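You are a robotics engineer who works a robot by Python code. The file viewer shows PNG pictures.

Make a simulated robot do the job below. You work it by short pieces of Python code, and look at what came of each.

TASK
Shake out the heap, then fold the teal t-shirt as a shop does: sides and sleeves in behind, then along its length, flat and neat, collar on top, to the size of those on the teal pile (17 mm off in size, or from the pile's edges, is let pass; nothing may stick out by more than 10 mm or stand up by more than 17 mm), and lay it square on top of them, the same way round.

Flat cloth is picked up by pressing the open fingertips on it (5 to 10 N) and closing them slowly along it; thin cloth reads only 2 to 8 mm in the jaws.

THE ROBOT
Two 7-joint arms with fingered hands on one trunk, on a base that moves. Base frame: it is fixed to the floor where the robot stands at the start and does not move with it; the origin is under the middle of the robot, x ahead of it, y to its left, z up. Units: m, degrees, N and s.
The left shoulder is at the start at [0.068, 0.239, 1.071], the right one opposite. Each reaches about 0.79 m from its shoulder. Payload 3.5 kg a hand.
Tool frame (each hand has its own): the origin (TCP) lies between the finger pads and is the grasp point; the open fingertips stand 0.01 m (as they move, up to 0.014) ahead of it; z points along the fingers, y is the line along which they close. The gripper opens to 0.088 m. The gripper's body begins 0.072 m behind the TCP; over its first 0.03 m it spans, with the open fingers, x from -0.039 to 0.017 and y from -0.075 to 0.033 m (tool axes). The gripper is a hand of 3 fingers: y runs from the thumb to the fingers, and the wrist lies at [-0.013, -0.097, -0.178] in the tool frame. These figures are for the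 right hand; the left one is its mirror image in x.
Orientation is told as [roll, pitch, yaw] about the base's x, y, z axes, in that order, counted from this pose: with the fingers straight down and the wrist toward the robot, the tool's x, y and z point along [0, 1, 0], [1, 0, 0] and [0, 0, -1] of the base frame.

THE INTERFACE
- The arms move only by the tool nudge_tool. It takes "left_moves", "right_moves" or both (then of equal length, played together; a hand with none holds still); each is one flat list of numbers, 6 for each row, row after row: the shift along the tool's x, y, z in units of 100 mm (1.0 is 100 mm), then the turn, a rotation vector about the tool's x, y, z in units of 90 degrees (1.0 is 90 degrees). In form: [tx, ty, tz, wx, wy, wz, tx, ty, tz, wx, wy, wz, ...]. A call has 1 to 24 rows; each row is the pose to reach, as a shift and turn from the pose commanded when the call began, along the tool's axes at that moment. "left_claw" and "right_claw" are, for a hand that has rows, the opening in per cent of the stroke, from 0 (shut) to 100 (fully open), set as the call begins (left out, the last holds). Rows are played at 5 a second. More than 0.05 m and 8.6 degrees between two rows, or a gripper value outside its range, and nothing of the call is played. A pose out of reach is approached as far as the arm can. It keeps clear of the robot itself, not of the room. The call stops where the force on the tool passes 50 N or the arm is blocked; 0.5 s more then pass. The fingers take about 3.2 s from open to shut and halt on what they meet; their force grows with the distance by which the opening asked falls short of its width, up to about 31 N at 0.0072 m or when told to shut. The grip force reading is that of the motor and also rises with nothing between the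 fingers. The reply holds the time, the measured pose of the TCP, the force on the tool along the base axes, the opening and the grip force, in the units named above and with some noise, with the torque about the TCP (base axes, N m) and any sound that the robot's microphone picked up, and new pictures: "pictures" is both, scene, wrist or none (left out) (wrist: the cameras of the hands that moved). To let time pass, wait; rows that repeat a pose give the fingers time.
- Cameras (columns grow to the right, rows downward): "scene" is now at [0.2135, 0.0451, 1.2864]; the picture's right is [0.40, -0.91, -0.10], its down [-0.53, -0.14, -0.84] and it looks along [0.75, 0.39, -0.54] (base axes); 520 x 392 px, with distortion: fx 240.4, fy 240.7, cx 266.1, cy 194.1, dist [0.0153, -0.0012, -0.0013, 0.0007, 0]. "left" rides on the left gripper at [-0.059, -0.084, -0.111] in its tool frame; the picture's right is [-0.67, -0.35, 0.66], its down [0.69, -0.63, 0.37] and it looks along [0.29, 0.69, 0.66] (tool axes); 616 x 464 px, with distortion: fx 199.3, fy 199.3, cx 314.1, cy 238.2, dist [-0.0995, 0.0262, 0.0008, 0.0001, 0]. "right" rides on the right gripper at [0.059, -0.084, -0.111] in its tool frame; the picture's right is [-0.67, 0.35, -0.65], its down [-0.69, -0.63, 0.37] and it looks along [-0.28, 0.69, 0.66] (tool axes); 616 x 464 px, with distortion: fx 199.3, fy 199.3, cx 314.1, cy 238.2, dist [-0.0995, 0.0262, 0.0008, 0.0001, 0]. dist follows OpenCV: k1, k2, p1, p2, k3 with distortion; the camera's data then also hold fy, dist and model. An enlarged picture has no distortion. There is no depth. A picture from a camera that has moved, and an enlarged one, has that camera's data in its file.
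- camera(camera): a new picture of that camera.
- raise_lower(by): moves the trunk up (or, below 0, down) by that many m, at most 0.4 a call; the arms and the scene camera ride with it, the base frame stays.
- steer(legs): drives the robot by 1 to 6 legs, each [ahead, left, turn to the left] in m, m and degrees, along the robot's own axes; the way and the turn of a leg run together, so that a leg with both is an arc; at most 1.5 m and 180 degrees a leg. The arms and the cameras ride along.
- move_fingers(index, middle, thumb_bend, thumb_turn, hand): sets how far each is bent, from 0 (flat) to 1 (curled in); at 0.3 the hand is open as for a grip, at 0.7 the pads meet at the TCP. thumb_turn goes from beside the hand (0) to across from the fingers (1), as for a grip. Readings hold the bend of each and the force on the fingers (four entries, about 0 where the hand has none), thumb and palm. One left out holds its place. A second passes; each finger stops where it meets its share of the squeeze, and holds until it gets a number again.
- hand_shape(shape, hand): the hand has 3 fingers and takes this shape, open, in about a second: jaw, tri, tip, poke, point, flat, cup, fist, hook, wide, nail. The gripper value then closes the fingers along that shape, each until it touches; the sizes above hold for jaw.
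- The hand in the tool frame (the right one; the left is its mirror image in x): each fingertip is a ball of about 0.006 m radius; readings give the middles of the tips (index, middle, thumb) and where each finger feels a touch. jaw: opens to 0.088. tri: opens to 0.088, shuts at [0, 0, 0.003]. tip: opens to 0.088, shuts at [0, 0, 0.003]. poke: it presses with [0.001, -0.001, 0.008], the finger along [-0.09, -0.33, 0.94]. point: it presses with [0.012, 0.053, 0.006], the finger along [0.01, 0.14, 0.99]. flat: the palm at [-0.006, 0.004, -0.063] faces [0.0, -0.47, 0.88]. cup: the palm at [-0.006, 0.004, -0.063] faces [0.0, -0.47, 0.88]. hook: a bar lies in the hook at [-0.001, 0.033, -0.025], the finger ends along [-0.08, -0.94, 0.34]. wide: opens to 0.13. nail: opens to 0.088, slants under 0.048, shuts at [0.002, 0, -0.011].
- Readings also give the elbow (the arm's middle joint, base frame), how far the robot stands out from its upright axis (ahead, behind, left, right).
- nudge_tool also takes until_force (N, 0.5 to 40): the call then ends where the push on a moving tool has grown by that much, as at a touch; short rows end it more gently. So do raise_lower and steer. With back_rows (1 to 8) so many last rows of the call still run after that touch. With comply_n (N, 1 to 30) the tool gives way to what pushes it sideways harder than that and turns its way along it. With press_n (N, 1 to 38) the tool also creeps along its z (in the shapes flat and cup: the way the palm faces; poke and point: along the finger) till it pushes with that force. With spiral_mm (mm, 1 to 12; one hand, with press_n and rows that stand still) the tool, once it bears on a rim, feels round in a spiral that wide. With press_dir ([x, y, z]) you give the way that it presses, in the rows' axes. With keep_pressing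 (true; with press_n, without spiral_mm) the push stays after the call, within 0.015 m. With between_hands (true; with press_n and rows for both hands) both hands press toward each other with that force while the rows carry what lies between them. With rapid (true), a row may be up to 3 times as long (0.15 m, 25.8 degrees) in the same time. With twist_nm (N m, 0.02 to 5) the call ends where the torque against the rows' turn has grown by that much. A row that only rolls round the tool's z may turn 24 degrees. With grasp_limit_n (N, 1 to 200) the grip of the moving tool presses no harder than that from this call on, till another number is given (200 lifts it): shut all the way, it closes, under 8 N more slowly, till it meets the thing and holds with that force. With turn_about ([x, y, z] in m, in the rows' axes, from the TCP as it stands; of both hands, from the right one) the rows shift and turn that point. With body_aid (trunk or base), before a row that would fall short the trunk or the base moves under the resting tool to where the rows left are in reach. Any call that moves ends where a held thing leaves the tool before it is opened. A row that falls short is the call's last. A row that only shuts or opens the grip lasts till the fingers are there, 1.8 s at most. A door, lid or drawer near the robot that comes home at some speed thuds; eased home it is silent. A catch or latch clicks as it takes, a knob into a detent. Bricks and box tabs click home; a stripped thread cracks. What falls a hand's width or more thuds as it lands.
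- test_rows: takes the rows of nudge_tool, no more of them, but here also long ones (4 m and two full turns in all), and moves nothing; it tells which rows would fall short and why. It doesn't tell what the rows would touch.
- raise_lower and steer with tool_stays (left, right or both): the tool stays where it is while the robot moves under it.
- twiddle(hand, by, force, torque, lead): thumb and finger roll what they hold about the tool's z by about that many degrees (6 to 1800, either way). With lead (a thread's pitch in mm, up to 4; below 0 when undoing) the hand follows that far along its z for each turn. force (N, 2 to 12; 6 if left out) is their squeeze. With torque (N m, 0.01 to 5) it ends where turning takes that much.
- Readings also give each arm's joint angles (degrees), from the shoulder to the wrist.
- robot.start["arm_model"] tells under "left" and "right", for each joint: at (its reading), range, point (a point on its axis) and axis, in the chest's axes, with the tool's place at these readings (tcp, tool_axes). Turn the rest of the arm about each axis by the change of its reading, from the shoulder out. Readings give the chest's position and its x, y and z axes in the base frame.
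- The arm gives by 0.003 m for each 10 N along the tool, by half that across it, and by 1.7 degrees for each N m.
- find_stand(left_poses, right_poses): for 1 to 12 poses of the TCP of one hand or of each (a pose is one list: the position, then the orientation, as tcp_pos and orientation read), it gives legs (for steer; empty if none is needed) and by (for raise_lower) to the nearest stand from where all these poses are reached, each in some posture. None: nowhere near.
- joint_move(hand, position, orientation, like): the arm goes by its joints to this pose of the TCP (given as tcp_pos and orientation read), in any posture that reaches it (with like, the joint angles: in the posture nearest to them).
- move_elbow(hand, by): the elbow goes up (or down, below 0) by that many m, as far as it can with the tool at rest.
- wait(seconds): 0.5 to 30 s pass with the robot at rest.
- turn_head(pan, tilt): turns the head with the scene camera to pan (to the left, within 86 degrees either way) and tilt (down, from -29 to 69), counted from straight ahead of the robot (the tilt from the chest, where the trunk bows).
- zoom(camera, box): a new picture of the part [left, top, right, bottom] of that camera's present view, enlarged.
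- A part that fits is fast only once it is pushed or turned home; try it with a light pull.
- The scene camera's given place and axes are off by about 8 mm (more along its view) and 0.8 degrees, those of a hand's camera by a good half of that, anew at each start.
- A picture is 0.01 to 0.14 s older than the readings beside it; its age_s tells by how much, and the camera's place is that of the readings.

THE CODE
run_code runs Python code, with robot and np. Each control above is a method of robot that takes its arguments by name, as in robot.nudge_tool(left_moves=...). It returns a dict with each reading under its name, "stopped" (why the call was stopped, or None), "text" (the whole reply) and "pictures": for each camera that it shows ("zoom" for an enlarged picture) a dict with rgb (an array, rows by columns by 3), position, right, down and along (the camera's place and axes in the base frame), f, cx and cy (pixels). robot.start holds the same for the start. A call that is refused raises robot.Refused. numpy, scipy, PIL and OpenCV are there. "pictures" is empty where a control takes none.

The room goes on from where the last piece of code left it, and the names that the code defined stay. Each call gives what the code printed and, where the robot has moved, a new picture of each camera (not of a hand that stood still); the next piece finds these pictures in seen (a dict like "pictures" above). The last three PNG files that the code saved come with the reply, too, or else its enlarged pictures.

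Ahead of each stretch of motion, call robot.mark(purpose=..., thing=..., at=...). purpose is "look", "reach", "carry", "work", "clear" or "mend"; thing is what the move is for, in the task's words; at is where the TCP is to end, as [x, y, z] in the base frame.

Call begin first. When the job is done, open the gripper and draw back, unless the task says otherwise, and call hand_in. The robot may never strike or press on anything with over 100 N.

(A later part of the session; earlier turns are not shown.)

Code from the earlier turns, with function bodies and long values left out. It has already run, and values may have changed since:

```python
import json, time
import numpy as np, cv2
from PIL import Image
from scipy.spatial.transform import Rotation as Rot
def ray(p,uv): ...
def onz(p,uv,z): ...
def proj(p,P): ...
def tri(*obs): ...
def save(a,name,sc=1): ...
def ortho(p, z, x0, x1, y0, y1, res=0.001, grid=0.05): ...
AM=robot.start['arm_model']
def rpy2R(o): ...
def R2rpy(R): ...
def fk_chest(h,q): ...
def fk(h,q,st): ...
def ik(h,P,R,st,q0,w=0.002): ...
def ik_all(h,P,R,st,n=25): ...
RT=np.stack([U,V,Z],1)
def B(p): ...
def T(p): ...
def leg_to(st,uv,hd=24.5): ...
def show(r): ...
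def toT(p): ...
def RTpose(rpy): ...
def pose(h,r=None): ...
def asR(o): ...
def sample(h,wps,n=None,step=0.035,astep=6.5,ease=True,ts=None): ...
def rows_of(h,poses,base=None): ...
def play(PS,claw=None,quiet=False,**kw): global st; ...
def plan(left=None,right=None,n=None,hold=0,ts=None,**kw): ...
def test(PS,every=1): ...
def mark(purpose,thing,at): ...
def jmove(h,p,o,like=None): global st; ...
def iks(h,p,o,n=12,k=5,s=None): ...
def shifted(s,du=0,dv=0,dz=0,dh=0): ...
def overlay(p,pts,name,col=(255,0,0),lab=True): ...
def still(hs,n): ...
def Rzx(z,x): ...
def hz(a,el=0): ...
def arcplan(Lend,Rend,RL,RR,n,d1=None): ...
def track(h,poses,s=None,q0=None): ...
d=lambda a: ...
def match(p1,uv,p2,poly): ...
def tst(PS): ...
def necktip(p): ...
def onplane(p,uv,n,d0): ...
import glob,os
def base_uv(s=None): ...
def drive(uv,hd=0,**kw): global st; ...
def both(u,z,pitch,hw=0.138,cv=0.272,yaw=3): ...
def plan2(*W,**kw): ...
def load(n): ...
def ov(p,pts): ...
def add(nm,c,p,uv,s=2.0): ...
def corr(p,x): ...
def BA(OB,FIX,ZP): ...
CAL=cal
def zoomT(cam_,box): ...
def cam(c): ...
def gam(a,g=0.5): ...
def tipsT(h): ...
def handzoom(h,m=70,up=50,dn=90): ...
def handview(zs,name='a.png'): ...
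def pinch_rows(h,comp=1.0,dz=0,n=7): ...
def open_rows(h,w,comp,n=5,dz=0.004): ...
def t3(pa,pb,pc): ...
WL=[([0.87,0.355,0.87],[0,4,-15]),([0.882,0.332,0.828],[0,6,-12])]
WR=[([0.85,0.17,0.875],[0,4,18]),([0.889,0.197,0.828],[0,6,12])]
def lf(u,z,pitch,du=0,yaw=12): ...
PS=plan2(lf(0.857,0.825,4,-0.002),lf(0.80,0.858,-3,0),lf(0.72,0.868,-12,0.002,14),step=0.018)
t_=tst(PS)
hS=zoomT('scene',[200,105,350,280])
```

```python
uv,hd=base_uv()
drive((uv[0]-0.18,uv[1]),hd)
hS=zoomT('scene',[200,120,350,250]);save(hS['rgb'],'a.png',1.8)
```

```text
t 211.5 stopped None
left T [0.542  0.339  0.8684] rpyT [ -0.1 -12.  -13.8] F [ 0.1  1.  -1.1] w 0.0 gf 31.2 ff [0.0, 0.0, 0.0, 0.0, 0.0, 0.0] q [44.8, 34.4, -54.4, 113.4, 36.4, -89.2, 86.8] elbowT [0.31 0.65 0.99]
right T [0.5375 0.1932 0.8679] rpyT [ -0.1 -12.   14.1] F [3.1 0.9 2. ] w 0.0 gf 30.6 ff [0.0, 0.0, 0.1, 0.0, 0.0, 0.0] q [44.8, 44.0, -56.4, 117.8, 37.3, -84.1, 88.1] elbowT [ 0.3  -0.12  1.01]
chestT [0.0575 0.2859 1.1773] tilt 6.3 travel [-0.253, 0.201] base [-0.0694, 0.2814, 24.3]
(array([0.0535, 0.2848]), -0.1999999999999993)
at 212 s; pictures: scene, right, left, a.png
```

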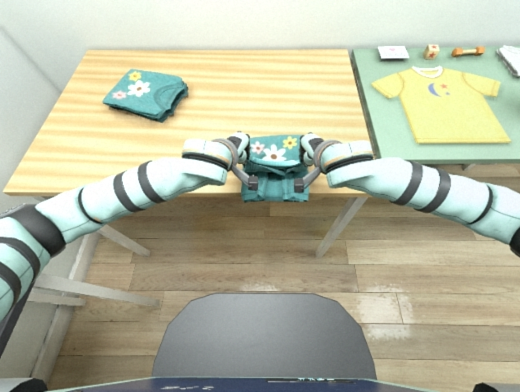

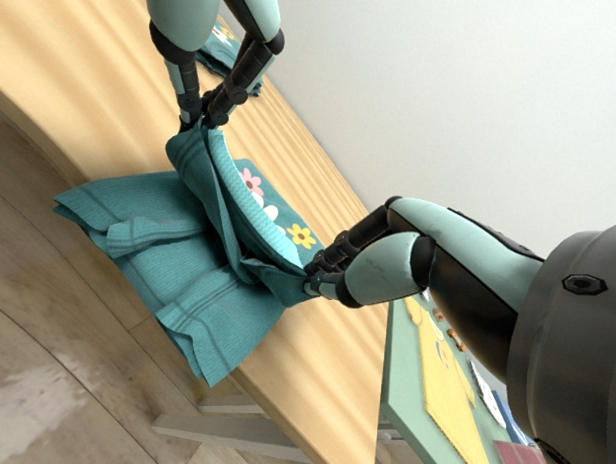

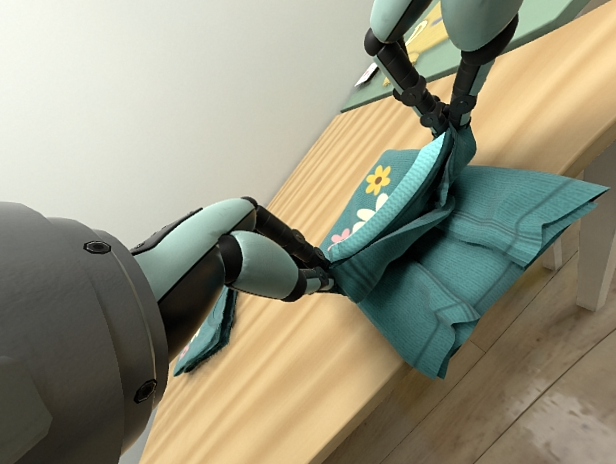

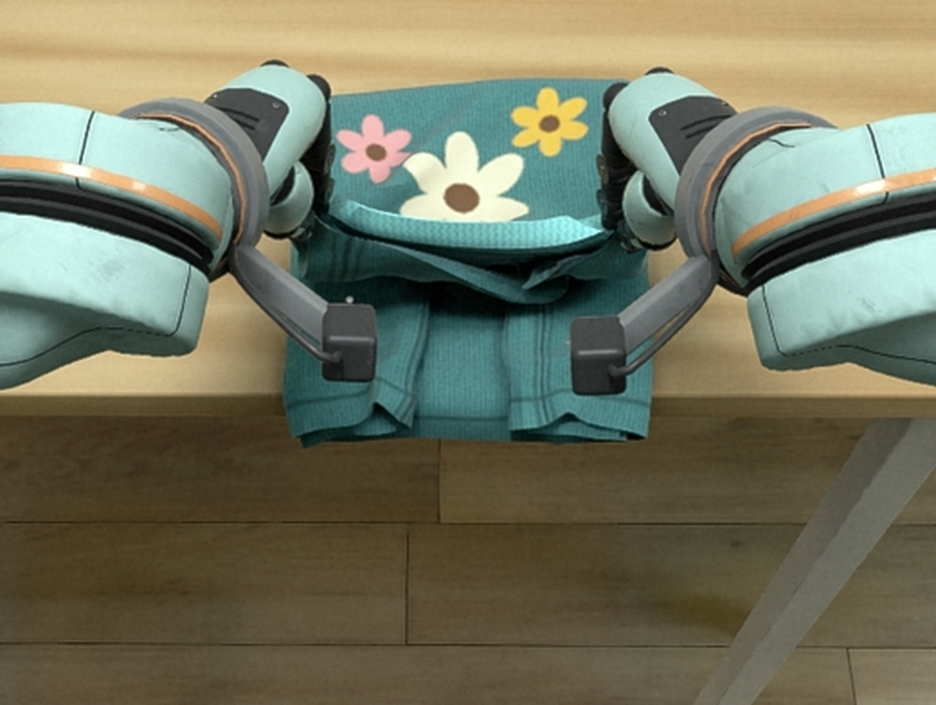

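```python
a=zoomT('right',[40,150,310,400]);save(a['rgb'],'a.png',1.5)
b=zoomT('left',[340,135,616,390]);save(b['rgb'],'b.png',1.5)
c=zoomT('scene',[230,125,320,210]);save(c['rgb'],'c.png',1.75)
```

```text
at 212 s; pictures: a.png, b.png, c.png
```

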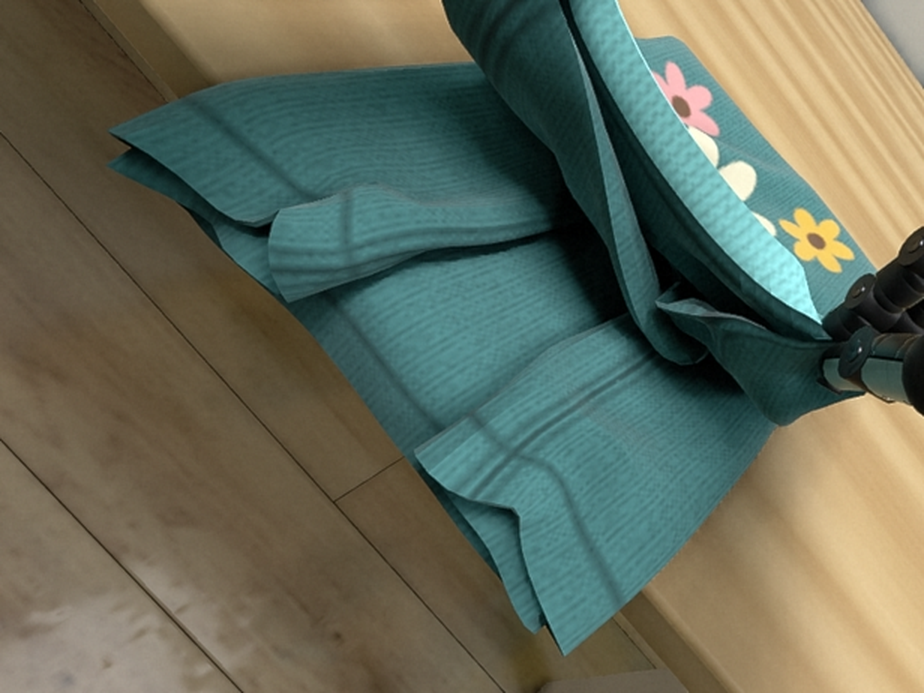

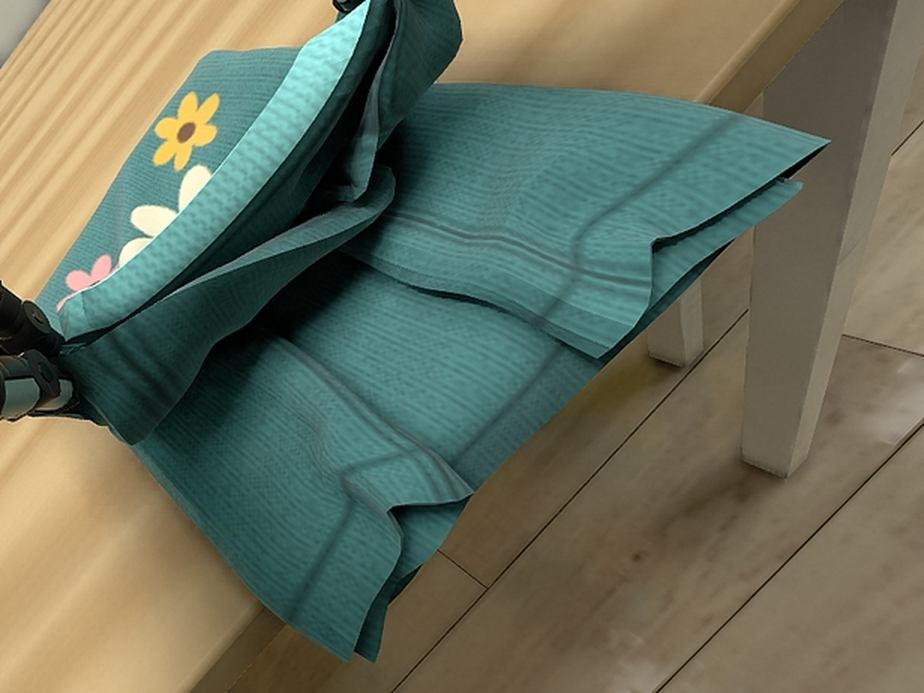

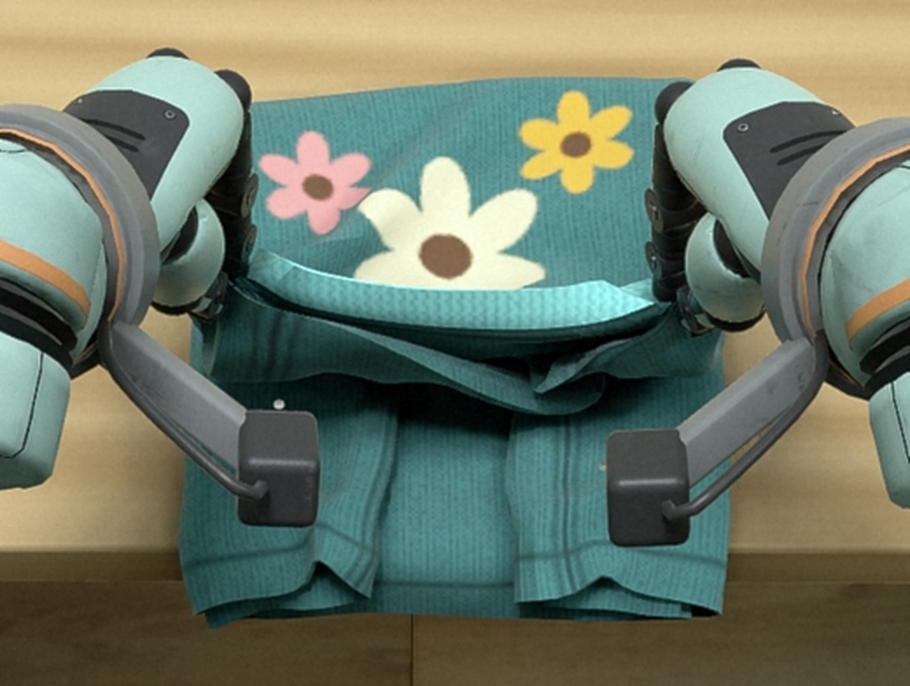

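```python
print('hem L top',*t3((110,131),(347,661),(196,614)))
print('hem L low',*t3((108,165),(374,662),(211,628)))
print('hem R top',*t3((565,656),(830,143),(722,613)))
print('hem R low',*t3((533,632),(802,186),(692,617)))
print('flap L in',*t3((287,302),(472,494),(370,597)))
print('flap R in',*t3((415,452),(600,358),(517,602)))
print('yellow',*t3((817,241),(187,133),(576,145)))
print('pink',*t3((682,106),None,(318,187)))
print('fold',onz(c,np.array([(255,102),(400,88),(540,77),(680,81)])/1.75,0.80))
print('edge',onz(c,np.array([(100,549),(800,552)])/1.75,0.780),onplane(c,np.array([(100,581),(800,583)])/1.75,[1,0,0],0.496))
```

```text
hem L top [0.4728 0.3475 0.7785] [0.0004 0.0004 0.0004]
hem L low [0.4706 0.3432 0.7718] [0.0007 0.0001 0.0006]
hem R top [0.4702 0.1781 0.7842] [0.0007 0.0002 0.0009]
hem R low [0.4698 0.1878 0.7811] [0.001  0.0005 0.0014]
flap L in [0.4751 0.2912 0.785 ] [0.001  0.0005 0.0009]
flap R in [0.476  0.2436 0.78  ] [0.0008 0.0005 0.0009]
yellow [0.642  0.2194 0.81  ] [0.0001 0.0008 0.0007]
pink [0.6277 0.311  0.8049] [0.0004 0.0004]
fold [[0.6715 0.3349 0.8   ]
 [0.6781 0.282  0.8   ]
 [0.6834 0.2306 0.8   ]
 [0.6815 0.1794 0.8   ]]
edge [[0.4962 0.3808 0.78  ]
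 [0.4958 0.1494 0.78  ]] [[0.496  0.3839 0.7576]
 [0.496  0.1454 0.7576]]
at 212 s; pictures: none, as the robot has not moved
```

```python
def lf(u,z,pitch,du=0,yaw=14): return ([u+du,0.3355,z],[0,pitch,-yaw]),([u-du,0.1915,z],[0,pitch,yaw])
PS=plan2(lf(0.513,0.842,-25,0.001),lf(0.501,0.810,-35,0.001),step=0.012);t_=tst(PS);print(t_,len(PS['left']))
if t_.startswith('every'): r=play(PS)
a=zoomT('right',[150,130,400,380]);save(a['rgb'],'a.png',1.5)
b=zoomT('left',[250,130,500,380]);save(b['rgb'],'b.png',1.5)
c=zoomT('scene',[230,125,320,210]);save(c['rgb'],'c.png',1.75)
```

```text
every row is in reach 8
t 213.7 stopped None
left T [0.503  0.3352 0.8094] rpyT [ -0.1 -34.9 -13.8] F [-2.3  0.8 -0.3] w 0.0 gf 31.0 ff [0.0, 0.0, 0.0, 0.0, 0.0, 0.0] q [29.0, 34.0, -66.0, 111.4, -17.3, -71.3, 102.1] elbowT [0.23 0.66 0.94]
right T [0.5012 0.1919 0.809 ] rpyT [  0.  -34.9  14.1] F [2.1 0.7 2. ] w 0.0 gf 30.8 ff [0.0, 0.0, 0.0, 0.0, 0.0, 0.0] q [26.3, 42.1, -64.2, 115.1, -18.9, -66.7, 103.5] elbowT [ 0.22 -0.13  0.95]
chestT [0.0582 0.2858 1.1776] tilt 6.3 travel [-0.253, 0.201] base [-0.0692, 0.2814, 24.3]
["left joints allow a turn about the tool's z of: [190.0, -70.0]", "right joints allow a turn about the tool's z of: [80.0, -220.0]"]
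at 214 s; pictures: scene, right, left, a.png, b.png, c.png
```

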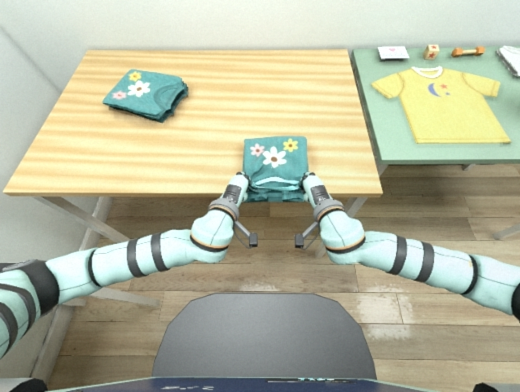

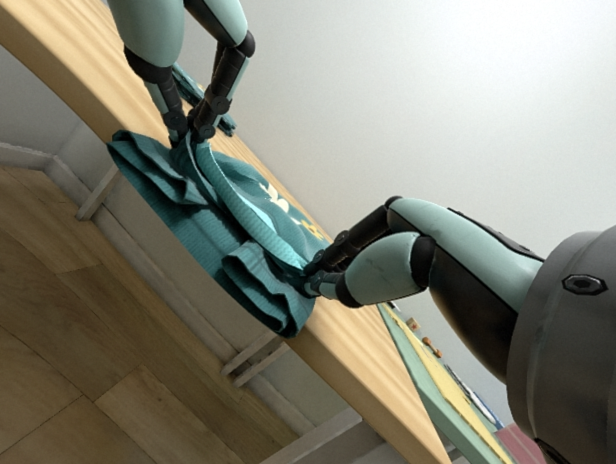

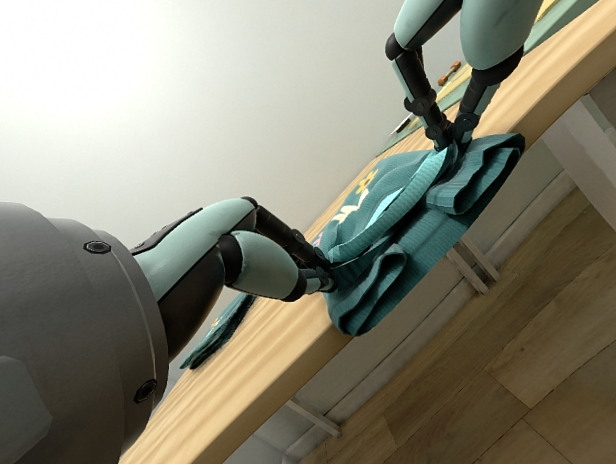

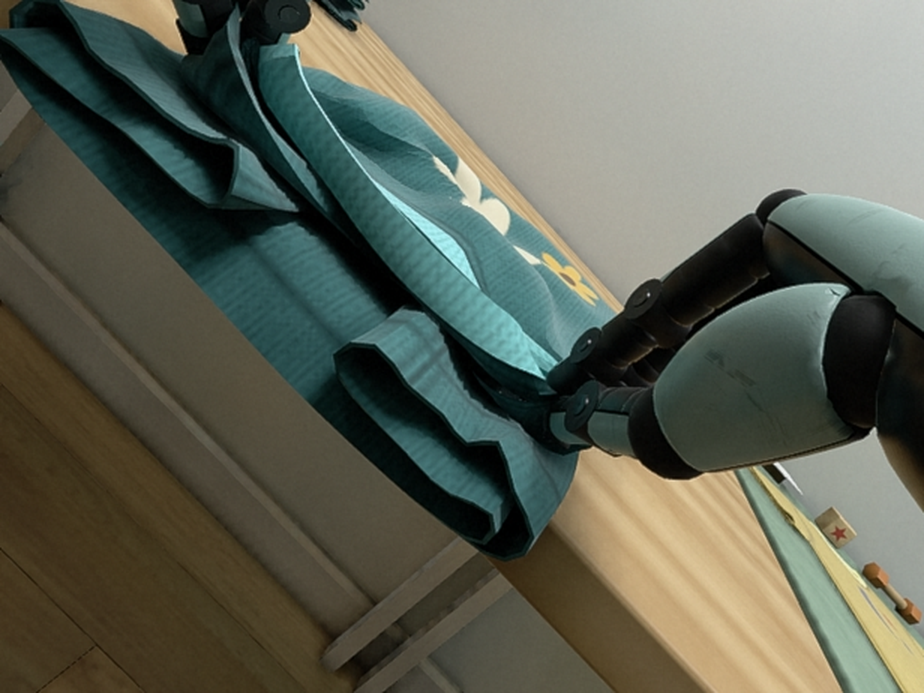

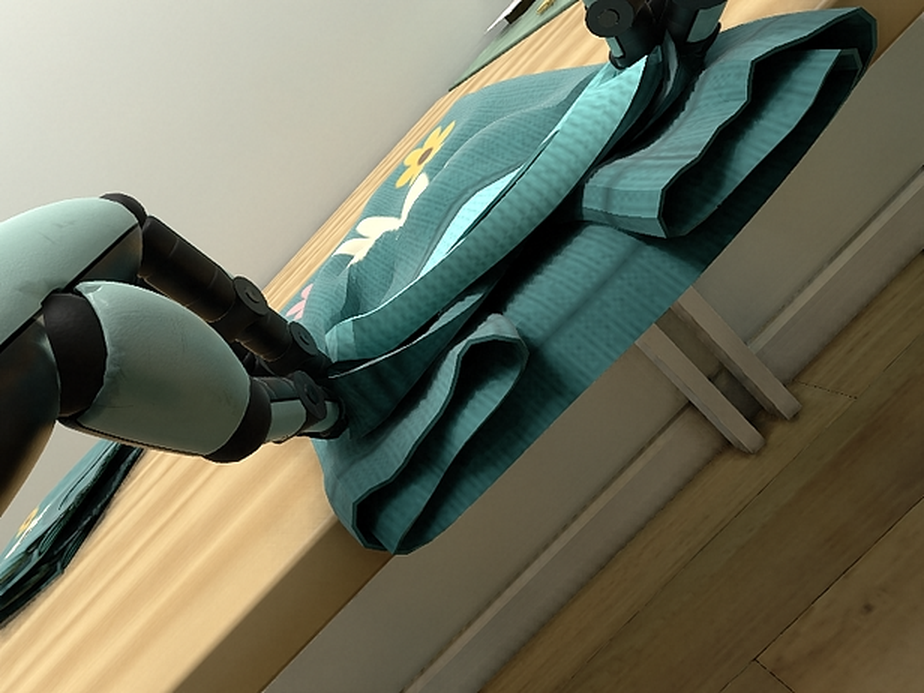

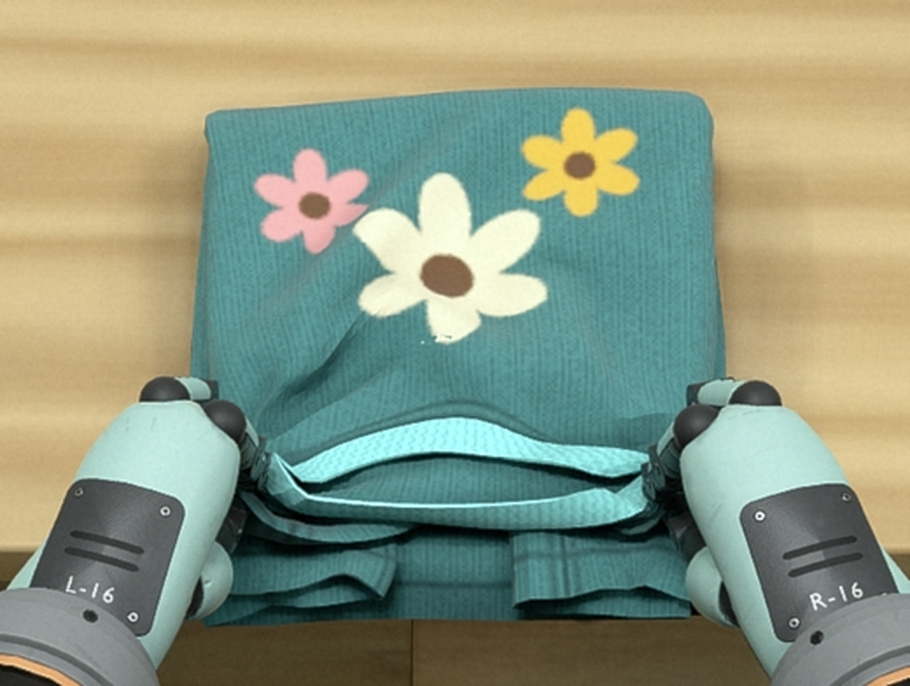

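```python
save(ortho(c,0.80,0.44,0.70,0.14,0.39,res=0.0003,grid=0.02),'a.png')
print('yellow',*t3((570,277),(426,156),(579,165)))
print('far L',*t3((300,66),None,(209,114)),'far R',*t3(None,(462,97),(700,97)))
print('collar front mid',*t3((440,235),(470,212),(450,425)))
```

```text
yellow [0.6316 0.2187 0.8122] [0.0009 0.0014 0.0007]
far L [0.6415 0.3723 0.7961] [0.0303 0.0303] far R [0.6581 0.1732 0.8159] [0.0028 0.0028]
collar front mid [0.528  0.2604 0.8033] [0.0005 0.0046 0.005 ]
at 214 s; pictures: a.png
```

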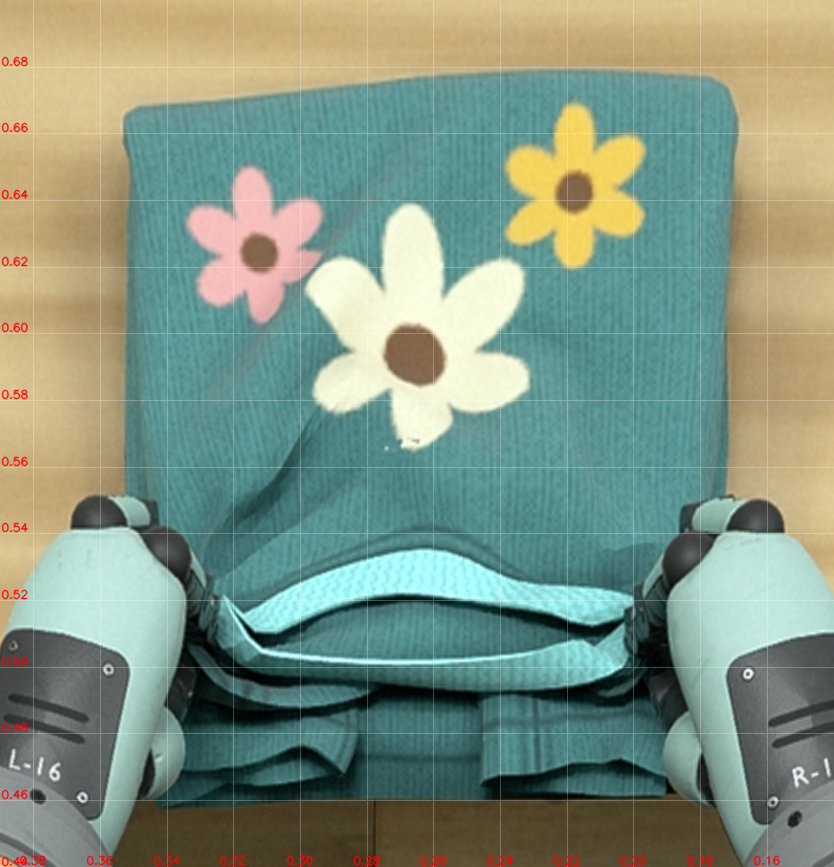

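```python
r=play(plan2(lf(0.498,0.807,-38,0.0),n=3),quiet=True)
mark('clear','teal t-shirt',[0.43,0.35,0.81])
def open_y(h,w,n=5):
    p,R=pose(h);return [(p+R[:,1]*w/2*i/n*0.9,R) for i in range(1,n+1)]
r=play({h:open_y(h,0.026) for h in('left','right')},claw={'left':30,'right':30},quiet=True)
PS=plan(left=[([0.475,0.341,0.83],[0,-45,-18]),([0.425,0.365,0.815],[0,-62,-32])],right=[([0.475,0.187,0.83],[0,-45,10]),([0.42,0.19,0.815],[0,-62,-3])],step=0.015)
t_=tst(PS);print(t_)
if t_.startswith('every'): r=play(PS)
a=zoomT('right',[150,150,370,380]);save(a['rgb'],'a.png',1.5)
b=zoomT('left',[280,150,500,380]);save(b['rgb'],'b.png',1.5)
c=zoomT('scene',[230,125,320,210]);save(c['rgb'],'c.png',1.75)
```

```text
every row is in reach
t 219.2 stopped None
left T [0.4247 0.365  0.8156] rpyT [  0.  -62.4 -31.8] F [-4.  -0.5 -1. ] w 0.0283 gf 0.1 ff [0.0, 0.1, 0.1, 0.0, 0.0, 0.0] q [22.0, 46.9, -78.5, 107.0, -79.5, -65.2, 147.3] elbowT [0.19 0.72 0.96]
right T [0.4202 0.19   0.8159] rpyT [ -1.  -61.9  -2.4] F [ 2.  -0.6  0.2] w 0.0279 gf 0.1 ff [0.0, 0.1, 0.0, 0.0, 0.1, 0.0] q [7.2, 27.7, -67.7, 105.1, -64.6, -90.1, 129.4] elbowT [ 0.12 -0.07  0.9 ]
chestT [0.0576 0.2864 1.1773] tilt 6.3 travel [-0.253, 0.201] base [-0.0692, 0.2814, 24.3]
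["left joints allow a turn about the tool's z of: [90.0, -130.0]", "right joints allow a turn about the tool's z of: [50.0, -260.0]"]
at 219 s; pictures: scene, right, left, a.png, b.png, c.png
```

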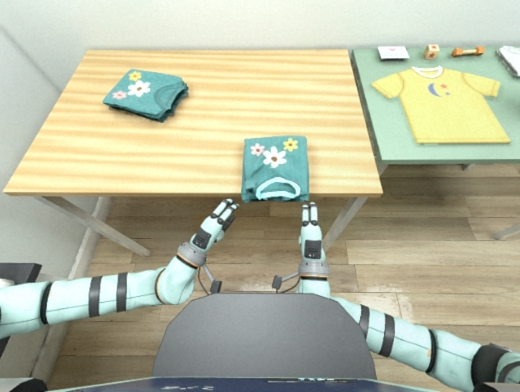

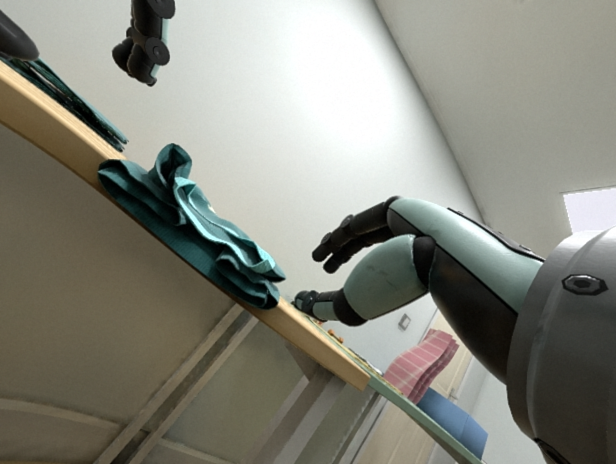

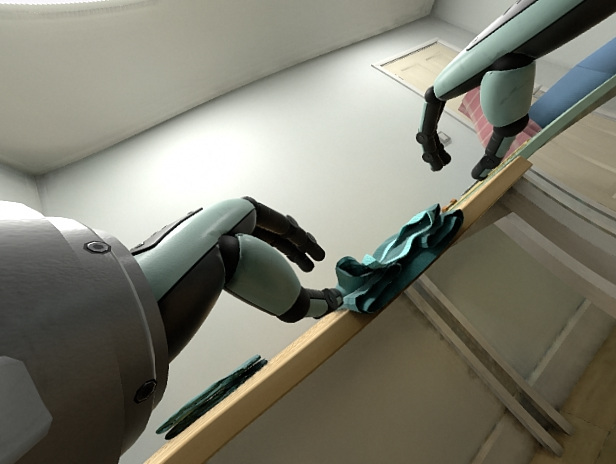

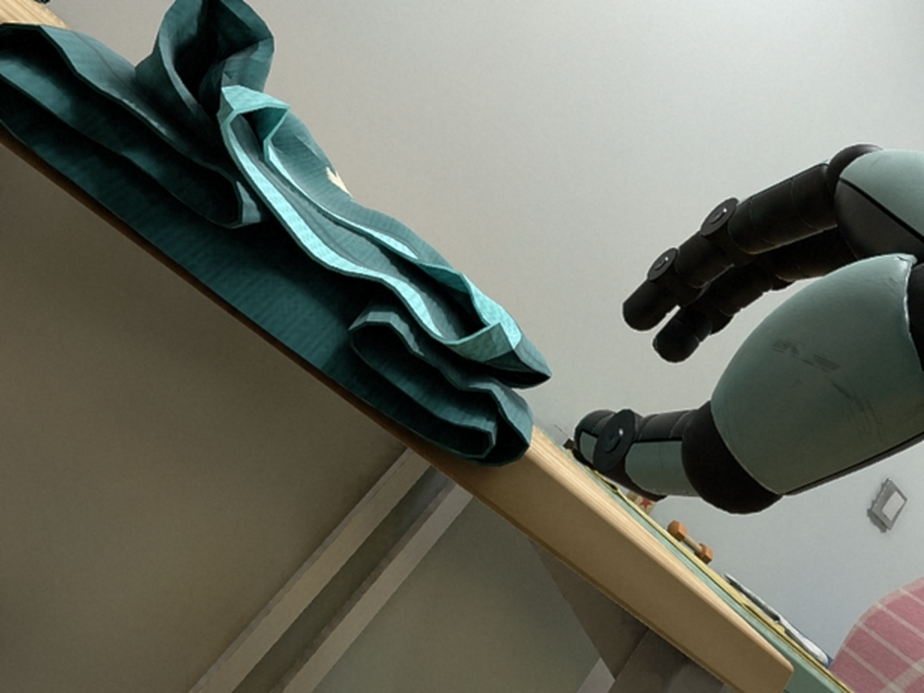

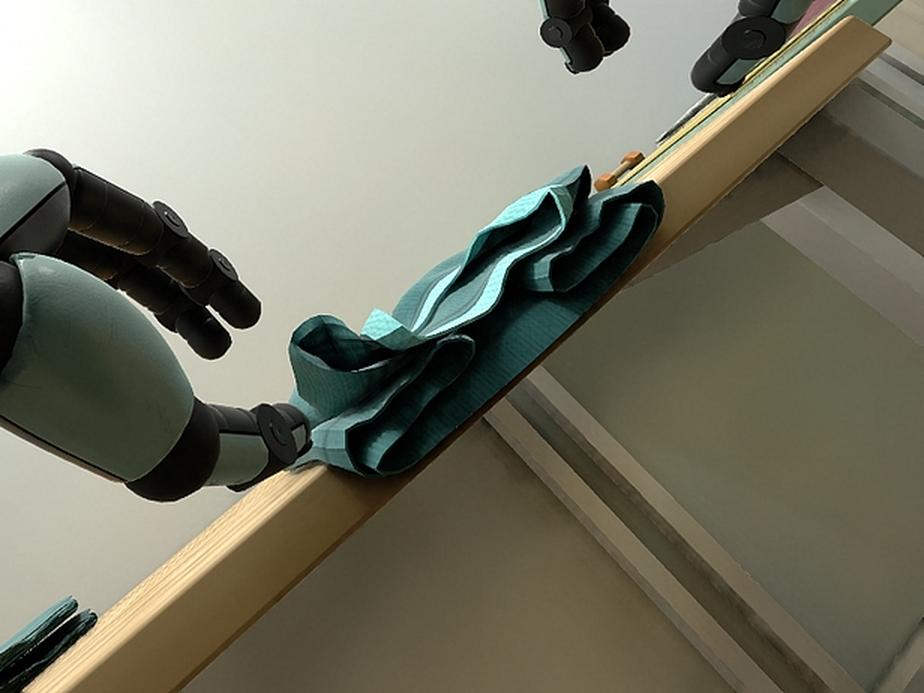

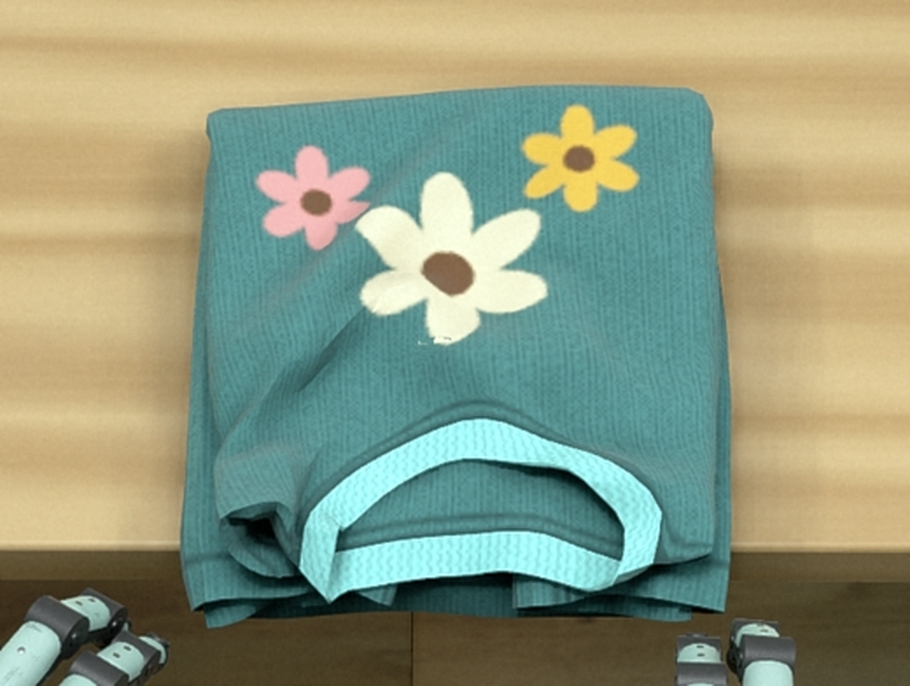

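```python
print('L neck',*t3((222,90),(378,310),(333,600)))
print('R neck',*t3((498,325),(550,190),(622,590)))
print('R corner',*t3((550,378),(586,167),(708,553)))
print('L corner top',*t3(None,(322,316),(262,505)))
print('L corner',*t3(None,(290,345),(220,520)))
print('hem R',*t3((528,450),(660,187),(726,612)))
print('hem L',*t3(None,(345,470),(196,611)))
print('flap R in',*t3((351,328),(552,292),(516,607)))
print('flap L in',*t3((243,225),(473,345),(392,603)))
for nm,uv in[('bottomL',(385,476)),('bottom mid',(510,372)),('bottomR',(640,255))]: print(nm,onplane(b,np.array(uv)/1.5,[1,0,0],0.474))
for nm,uv in[('bottomR',(490,465)),('bottom mid',(250,318)),('bottomL',(10,135))]: print(nm,onplane(a,np.array(uv)/1.5,[1,0,0],0.474))
save(ortho(c,0.80,0.44,0.70,0.14,0.39,res=0.0003,grid=0.02),'a.png')
```

```text
L neck [0.4638 0.3074 0.8044] [0.0049 0.0045 0.0048]
R neck [0.4696 0.2136 0.8037] [0.0004 0.0018 0.0021]
R corner [0.4816 0.1837 0.8029] [0.0004 0.0002 0.0005]
L corner top [0.4865 0.3221 0.8228] [0.0025 0.0025]
L corner [0.4835 0.3378 0.8205] [0.0003 0.0003]
hem R [0.4732 0.1756 0.7786] [0.0012 0.0012 0.0001]
hem L [0.4761 0.351  0.7738] [0.0021 0.0021]
flap R in [0.4774 0.2444 0.7741] [0.0008 0.0004 0.0009]
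flap L in [0.4766 0.285  0.7779] [0.0004 0.0003 0.0007]
bottomL [[0.474  0.3439 0.7648]]
bottom mid [[0.474  0.2834 0.763 ]]
bottomR [[0.474  0.2071 0.7632]]
bottomR [[0.474  0.1827 0.7687]]
bottom mid [[0.474  0.2662 0.7606]]
bottomL [[0.474  0.3318 0.761 ]]
at 219 s; pictures: a.png
```

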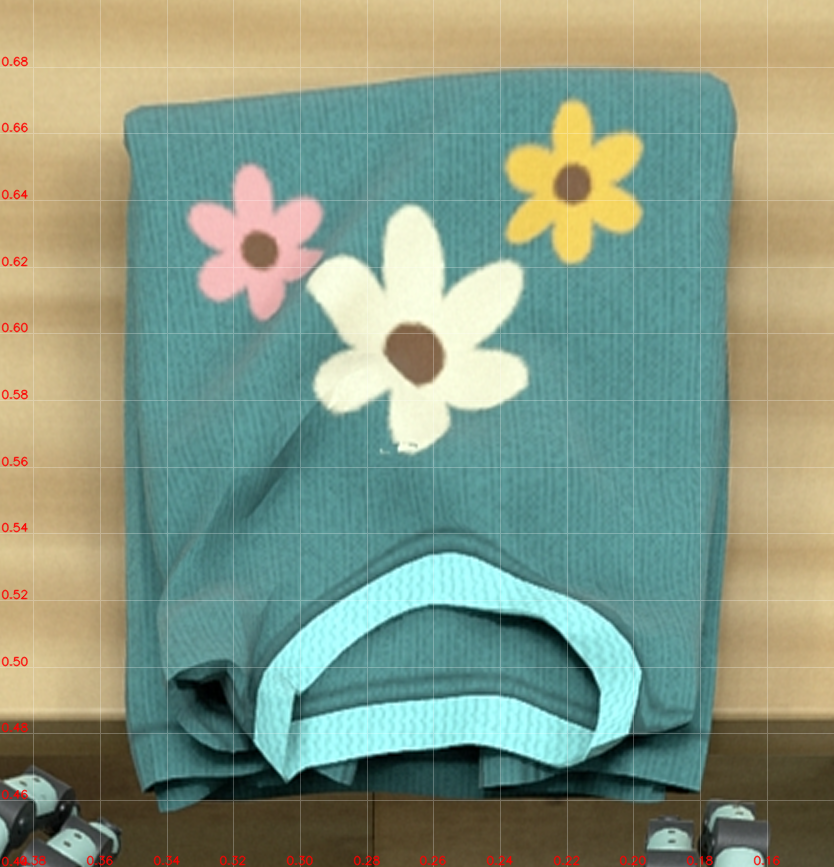

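```python
RL_=rpy2R([0,-62,-32]);RR_=rpy2R([0,-62,-3])
def thumb_tool(w): return np.array([0,-(w/2+0.0065),0.003-0.002*w/0.088])
def at_thumb(P,R,w): return np.array(P)-R@thumb_tool(w)
WL=[(at_thumb([0.44,0.358,0.752],RL_,0.088),RL_),(at_thumb([0.486,0.331,0.747],RL_,0.088),RL_)]
WR=[(at_thumb([0.44,0.199,0.752],RR_,0.088),RR_),(at_thumb([0.486,0.197,0.747],RR_,0.088),RR_)]
print(WL[1][0],WR[1][0]);print(tst(plan(left=WL,right=WR)))
AZ=74.5;e_=hz(AZ);l_=hz(AZ+90)
def carry(cen,az,dp,hw=0.067):
    Rm=Rot.from_euler('z',az,degrees=True).as_matrix()@Rot.from_euler('y',dp,degrees=True).as_matrix();l=hz(az+90)
    return (np.array(cen)+hw*l,Rm@RL_),(np.array(cen)-hw*l,Rm@RR_)
Pfold=np.array([0.880,0.7786,0]);fin=Pfold-0.18*e_+[0,0,0.832]
key=[carry(Pfold-0.02*e_+[0,0,1.04],AZ,45),carry(Pfold-0.10*e_+[0,0,0.95],AZ,35),carry(fin,AZ,15)]
def pl(w): return [float(x) for x in np.r_[B(w[0]),R2rpy(RT@w[1])]]
r=robot.find_stand(left_poses=[pl(k[0]) for k in key],right_poses=[pl(k[1]) for k in key]);print(r['text'])
```

```text
[0.5054 0.3189 0.7921] [0.5088 0.1958 0.7921]
every row is in reach
legs: [[0.3, 0.15, 0.0], [0.0, 0.0, 30.0]]
by: -0.1
at 219 s; pictures: scene
```

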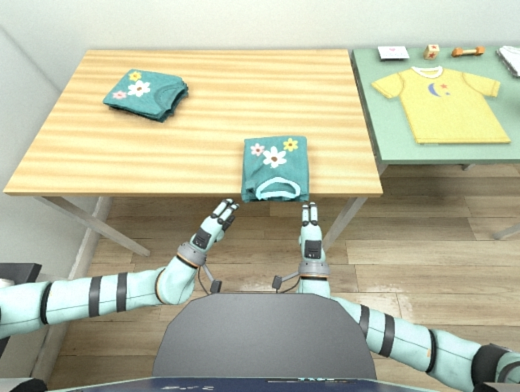

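```python
cands=[]
for f in sorted(glob.glob('pics/*_left.json')):
    p=json.load(open(f));P=T(p['position'])
    if abs(P[0]-0.445)<0.03 and P[2]<0.97: cands.append((f,P))
print(cands)
def loadp(f,c):
    p=json.load(open(f));p['rgb']=np.array(Image.open(f[:-5]+'.png').convert('RGB'));return corr(toT(p),CAL[c])
f=[c for c in cands if abs(c[1][1]-0.32)<0.03][-1][0];p=loadp(f,'left');save(p['rgb'],'a.png')
for uv in[(365,45),(377,97),(410,112),(413,148),(440,165),(440,195),(470,240),(500,285),(525,315)]:
    print(uv,onplane(p,[uv],[0,1,0],0.22)[0],onplane(p,[uv],[0,1,0],0.17)[0])
```

```text
[('pics/250_left.json', array([0.4453, 0.1853, 0.9319])), ('pics/254_left.json', array([0.4479, 0.1846, 0.9063])), ('pics/258_left.json', array([0.4462, 0.1991, 0.9069])), ('pics/262_left.json', array([0.4477, 0.2081, 0.9211])), ('pics/267_left.json', array([0.4477, 0.208 , 0.9211])), ('pics/272_left.json', array([0.4477, 0.2081, 0.921 ])), ('pics/276_left.json', array([0.444 , 0.32  , 0.8843])), ('pics/330_left.json', array([0.4268, 0.3066, 0.9581]))]
(365, 45) [0.5344 0.22   0.943 ] [0.5966 0.17   0.9335]
(377, 97) [0.5501 0.22   0.9146] [0.6212 0.17   0.8888]
(410, 112) [0.5321 0.22   0.8984] [0.5929 0.17   0.8634]
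(413, 148) [0.5482 0.22   0.8678] [0.6181 0.17   0.8153]
(440, 165) [0.5324 0.22   0.8503] [0.5934 0.17   0.7879]
(440, 195) [0.5505 0.22   0.8084] [0.6218 0.17   0.7221]
(470, 240) [0.5449 0.22   0.7276] [0.613  0.17   0.5953]
(500, 285) [0.5341 0.22   0.6033] [0.5961 0.17   0.4003]
(525, 315) [0.5143 0.22   0.4957] [0.565  0.17   0.2313]
at 219 s; pictures: a.png
```

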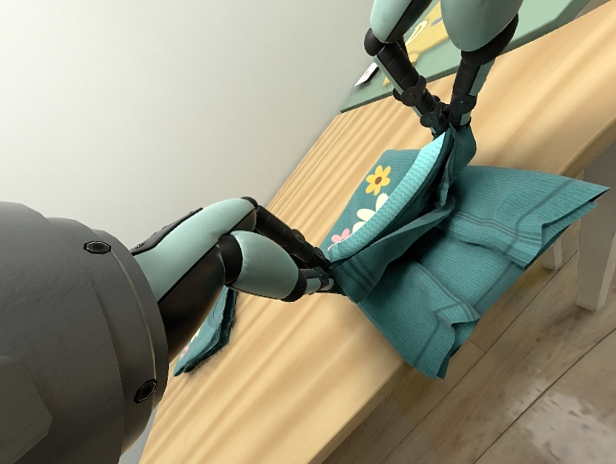

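```python
p=loadp('pics/276_left.json','left')
for uv in[(365,45),(377,97),(410,112),(413,148),(440,165),(440,195),(470,240),(500,285),(525,315)]:
    print(uv,onplane(p,[uv],[0,1,0],0.22)[0]-[0.2315,0.2853,0],onplane(p,[uv],[0,1,0],0.17)[0]-[0.2315,0.2853,0])
def chest_state(u,v,hd,zc):
    x=np.interp(zc,[1.0715,1.1773,1.2792],[0.0427,0.0065,-0.02]);tl=np.radians(np.interp(zc,[1.0715,1.1773,1.2792],[13.8,6.35,1.7]))
    Rz=Rot.from_euler('z',hd+24.5,degrees=True).as_matrix();C=Rz@Rot.from_euler('y',tl).as_matrix()
    return {'chest position':B([u,v,0])+Rz@[x,0,zc],'chest axes':C.T}
def evalstand(u,v,hd,zc,key):
    s=chest_state(u,v,hd,zc);out=[]
    for i,h in enumerate(('left','right')):
        q=np.array([45,35,-55,100,20,-70,80.]);rg=np.array(AM[h]['range']);we=0;mm=999;ez=9
        for k in key:
            q,e,a=ik(h,B(k[i][0]),RT@k[i][1],s,q,w=0.01);we=max(we,e);mm=min(mm,(q-rg[:,0]).min(),(rg[:,1]-q).min());ez=min(ez,fk(h,q,s)[2][3][2])
        out+=[round(we,3),round(mm),round(ez,2),q.round()]
    return out
for zc in(1.177,1.09):
  for u,v,hd in[(0.28,0.44,30),(0.28,0.40,40),(0.28,0.48,20),(0.30,0.44,25)]:
    print(zc,u,v,hd,evalstand(u,v,hd,zc,key))
```

```text
(365, 45) [ 0.1763 -0.0653  0.8838] [ 0.1582 -0.1153  0.8829]
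(377, 97) [ 0.1843 -0.0653  0.8661] [ 0.1701 -0.1153  0.8564]
(410, 112) [ 0.1768 -0.0653  0.8503] [ 0.159  -0.1153  0.8328]
(413, 148) [ 0.1848 -0.0653  0.8356] [ 0.1709 -0.1153  0.8109]
(440, 165) [ 0.1787 -0.0653  0.8172] [ 0.1618 -0.1153  0.7835]
(440, 195) [ 0.1871 -0.0653  0.8014] [ 0.1744 -0.1153  0.76  ]
(470, 240) [ 0.1871 -0.0653  0.7537] [ 0.1743 -0.1153  0.689 ]
(500, 285) [ 0.1863 -0.0653  0.6818] [ 0.1732 -0.1153  0.5817]
(525, 315) [ 0.1819 -0.0653  0.6053] [ 0.1666 -0.1153  0.4678]
1.177 0.28 0.44 30 [np.float64(0.0), 17, np.float64(0.94), array([  45.,   -6.,  -70.,   63.,  -19., -106.,  141.]), np.float64(0.0), 35, np.float64(0.91), array([ 26.,  12.,   8.,  70., 104., -54., -70.])]
1.177 0.28 0.4 40 [np.float64(0.0), 13, np.float64(0.96), array([ 51., -10., -76.,  55., -18., -96., 141.]), np.float64(0.0), 39, np.float64(0.9), array([ 19.,  16.,  11.,  77., 103., -47., -68.])]
1.177 0.28 0.48 20 [np.float64(0.0), 18, np.float64(0.92), array([  38.,   -5.,  -63.,   68.,  -23., -112.,  140.]), np.float64(0.0), 30, np.float64(0.92), array([ 34.,   7.,   9.,  61., 105., -62., -72.])]
1.177 0.3 0.44 25 [np.float64(0.0), 23, np.float64(0.92), array([  38.,   -0.,  -67.,   74.,  -22., -110.,  138.]), np.float64(0.0), 32, np.float64(0.91), array([ 28.,   9.,   4.,  70., 102., -53., -70.])]
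1.09 0.28 0.44 30 [np.float64(0.0), 22, np.float64(0.85), array([  51.,   -1.,  -66.,   86.,  -13., -119.,  130.]), np.float64(0.0), 45, np.float64(0.82), array([ 27.,  22.,   3.,  94.,  92., -49., -42.])]
1.09 0.28 0.4 40 [np.float64(0.0), 20, np.float64(0.88), array([  60.,   -3.,  -72.,   81.,   -6., -112.,  132.]), np.float64(0.0), 44, np.float64(0.94), array([ 27.,  62., -31., 100.,  56.,   3.,   3.])]
1.09 0.28 0.48 20 [np.float64(0.0), 18, np.float64(0.83), array([  43.,   -2.,  -59.,   90.,  -21., -123.,  127.]), np.float64(0.0), 38, np.float64(0.82), array([ 34.,  15.,   2.,  87.,  96., -58., -46.])]
1.09 0.3 0.44 25 [np.float64(0.0), 21, np.float64(0.83), array([  44.,    3.,  -62.,   95.,  -18., -121.,  126.]), np.float64(0.0), 43, np.float64(0.82), array([ 30.,  20.,  -4.,  94.,  90., -47., -41.])]
at 219 s; pictures: none, as the robot has not moved
```

```python
print(evalstand(0.25,0.45,25,1.177,key))
mark('reach','teal t-shirt (folded)',[0.49,0.33,0.79])
PS=plan(left=WL,right=WR,n=12,ts=[0.55,1])
r=play(PS,claw={'left':100,'right':100})
a=zoomT('right',[170,170,400,400]);save(a['rgb'],'a.png',1.3)
b=zoomT('left',[230,170,460,400]);save(b['rgb'],'b.png',1.3)
print(tipsT('left'),tipsT('right'))
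```

```text
[np.float64(0.0), 16, np.float64(0.95), array([  48.,   -7.,  -67.,   57.,  -18., -105.,  142.]), np.float64(0.002), 10, np.float64(0.93), array([ 38.,   8.,  15.,  54., 104., -62., -75.])]
t 222.1 stopped None
left T [0.5055 0.3187 0.7917] rpyT [  0.  -61.8 -31.8] F [-3.9  0.6 -1. ] w 0.0871 gf 0.1 ff [0.0, 0.0, 0.0, 0.0, 0.0, 0.0] q [31.3, 34.9, -77.1, 89.6, -77.3, -60.1, 150.7] elbowT [0.24 0.66 0.94]
right T [0.5083 0.1957 0.7919] rpyT [  0.  -61.8  -3.3] F [ 1.5 -3.1  0.3] w 0.0827 gf 0.0 ff [0.0, 0.0, 0.0, 0.1, 0.0, 0.1] q [17.2, 22.8, -63.1, 89.9, -61.4, -83.5, 133.9] elbowT [ 0.17 -0.04  0.89]
chestT [0.0586 0.2861 1.177 ] tilt 6.3 travel [-0.253, 0.201] base [-0.0692, 0.2814, 24.3]
["left joints allow a turn about the tool's z of: [250.0, -120.0]", "right joints allow a turn about the tool's z of: [60.0, -200.0]"]
[[0.5247 0.301  0.8324]
 [0.534  0.3117 0.8343]
 [0.4859 0.3303 0.7475]] [[0.5339 0.1991 0.8354]
 [0.5337 0.1859 0.8345]
 [0.4858 0.1974 0.7463]]
at 222 s; pictures: scene, right, left, a.png, b.png
```

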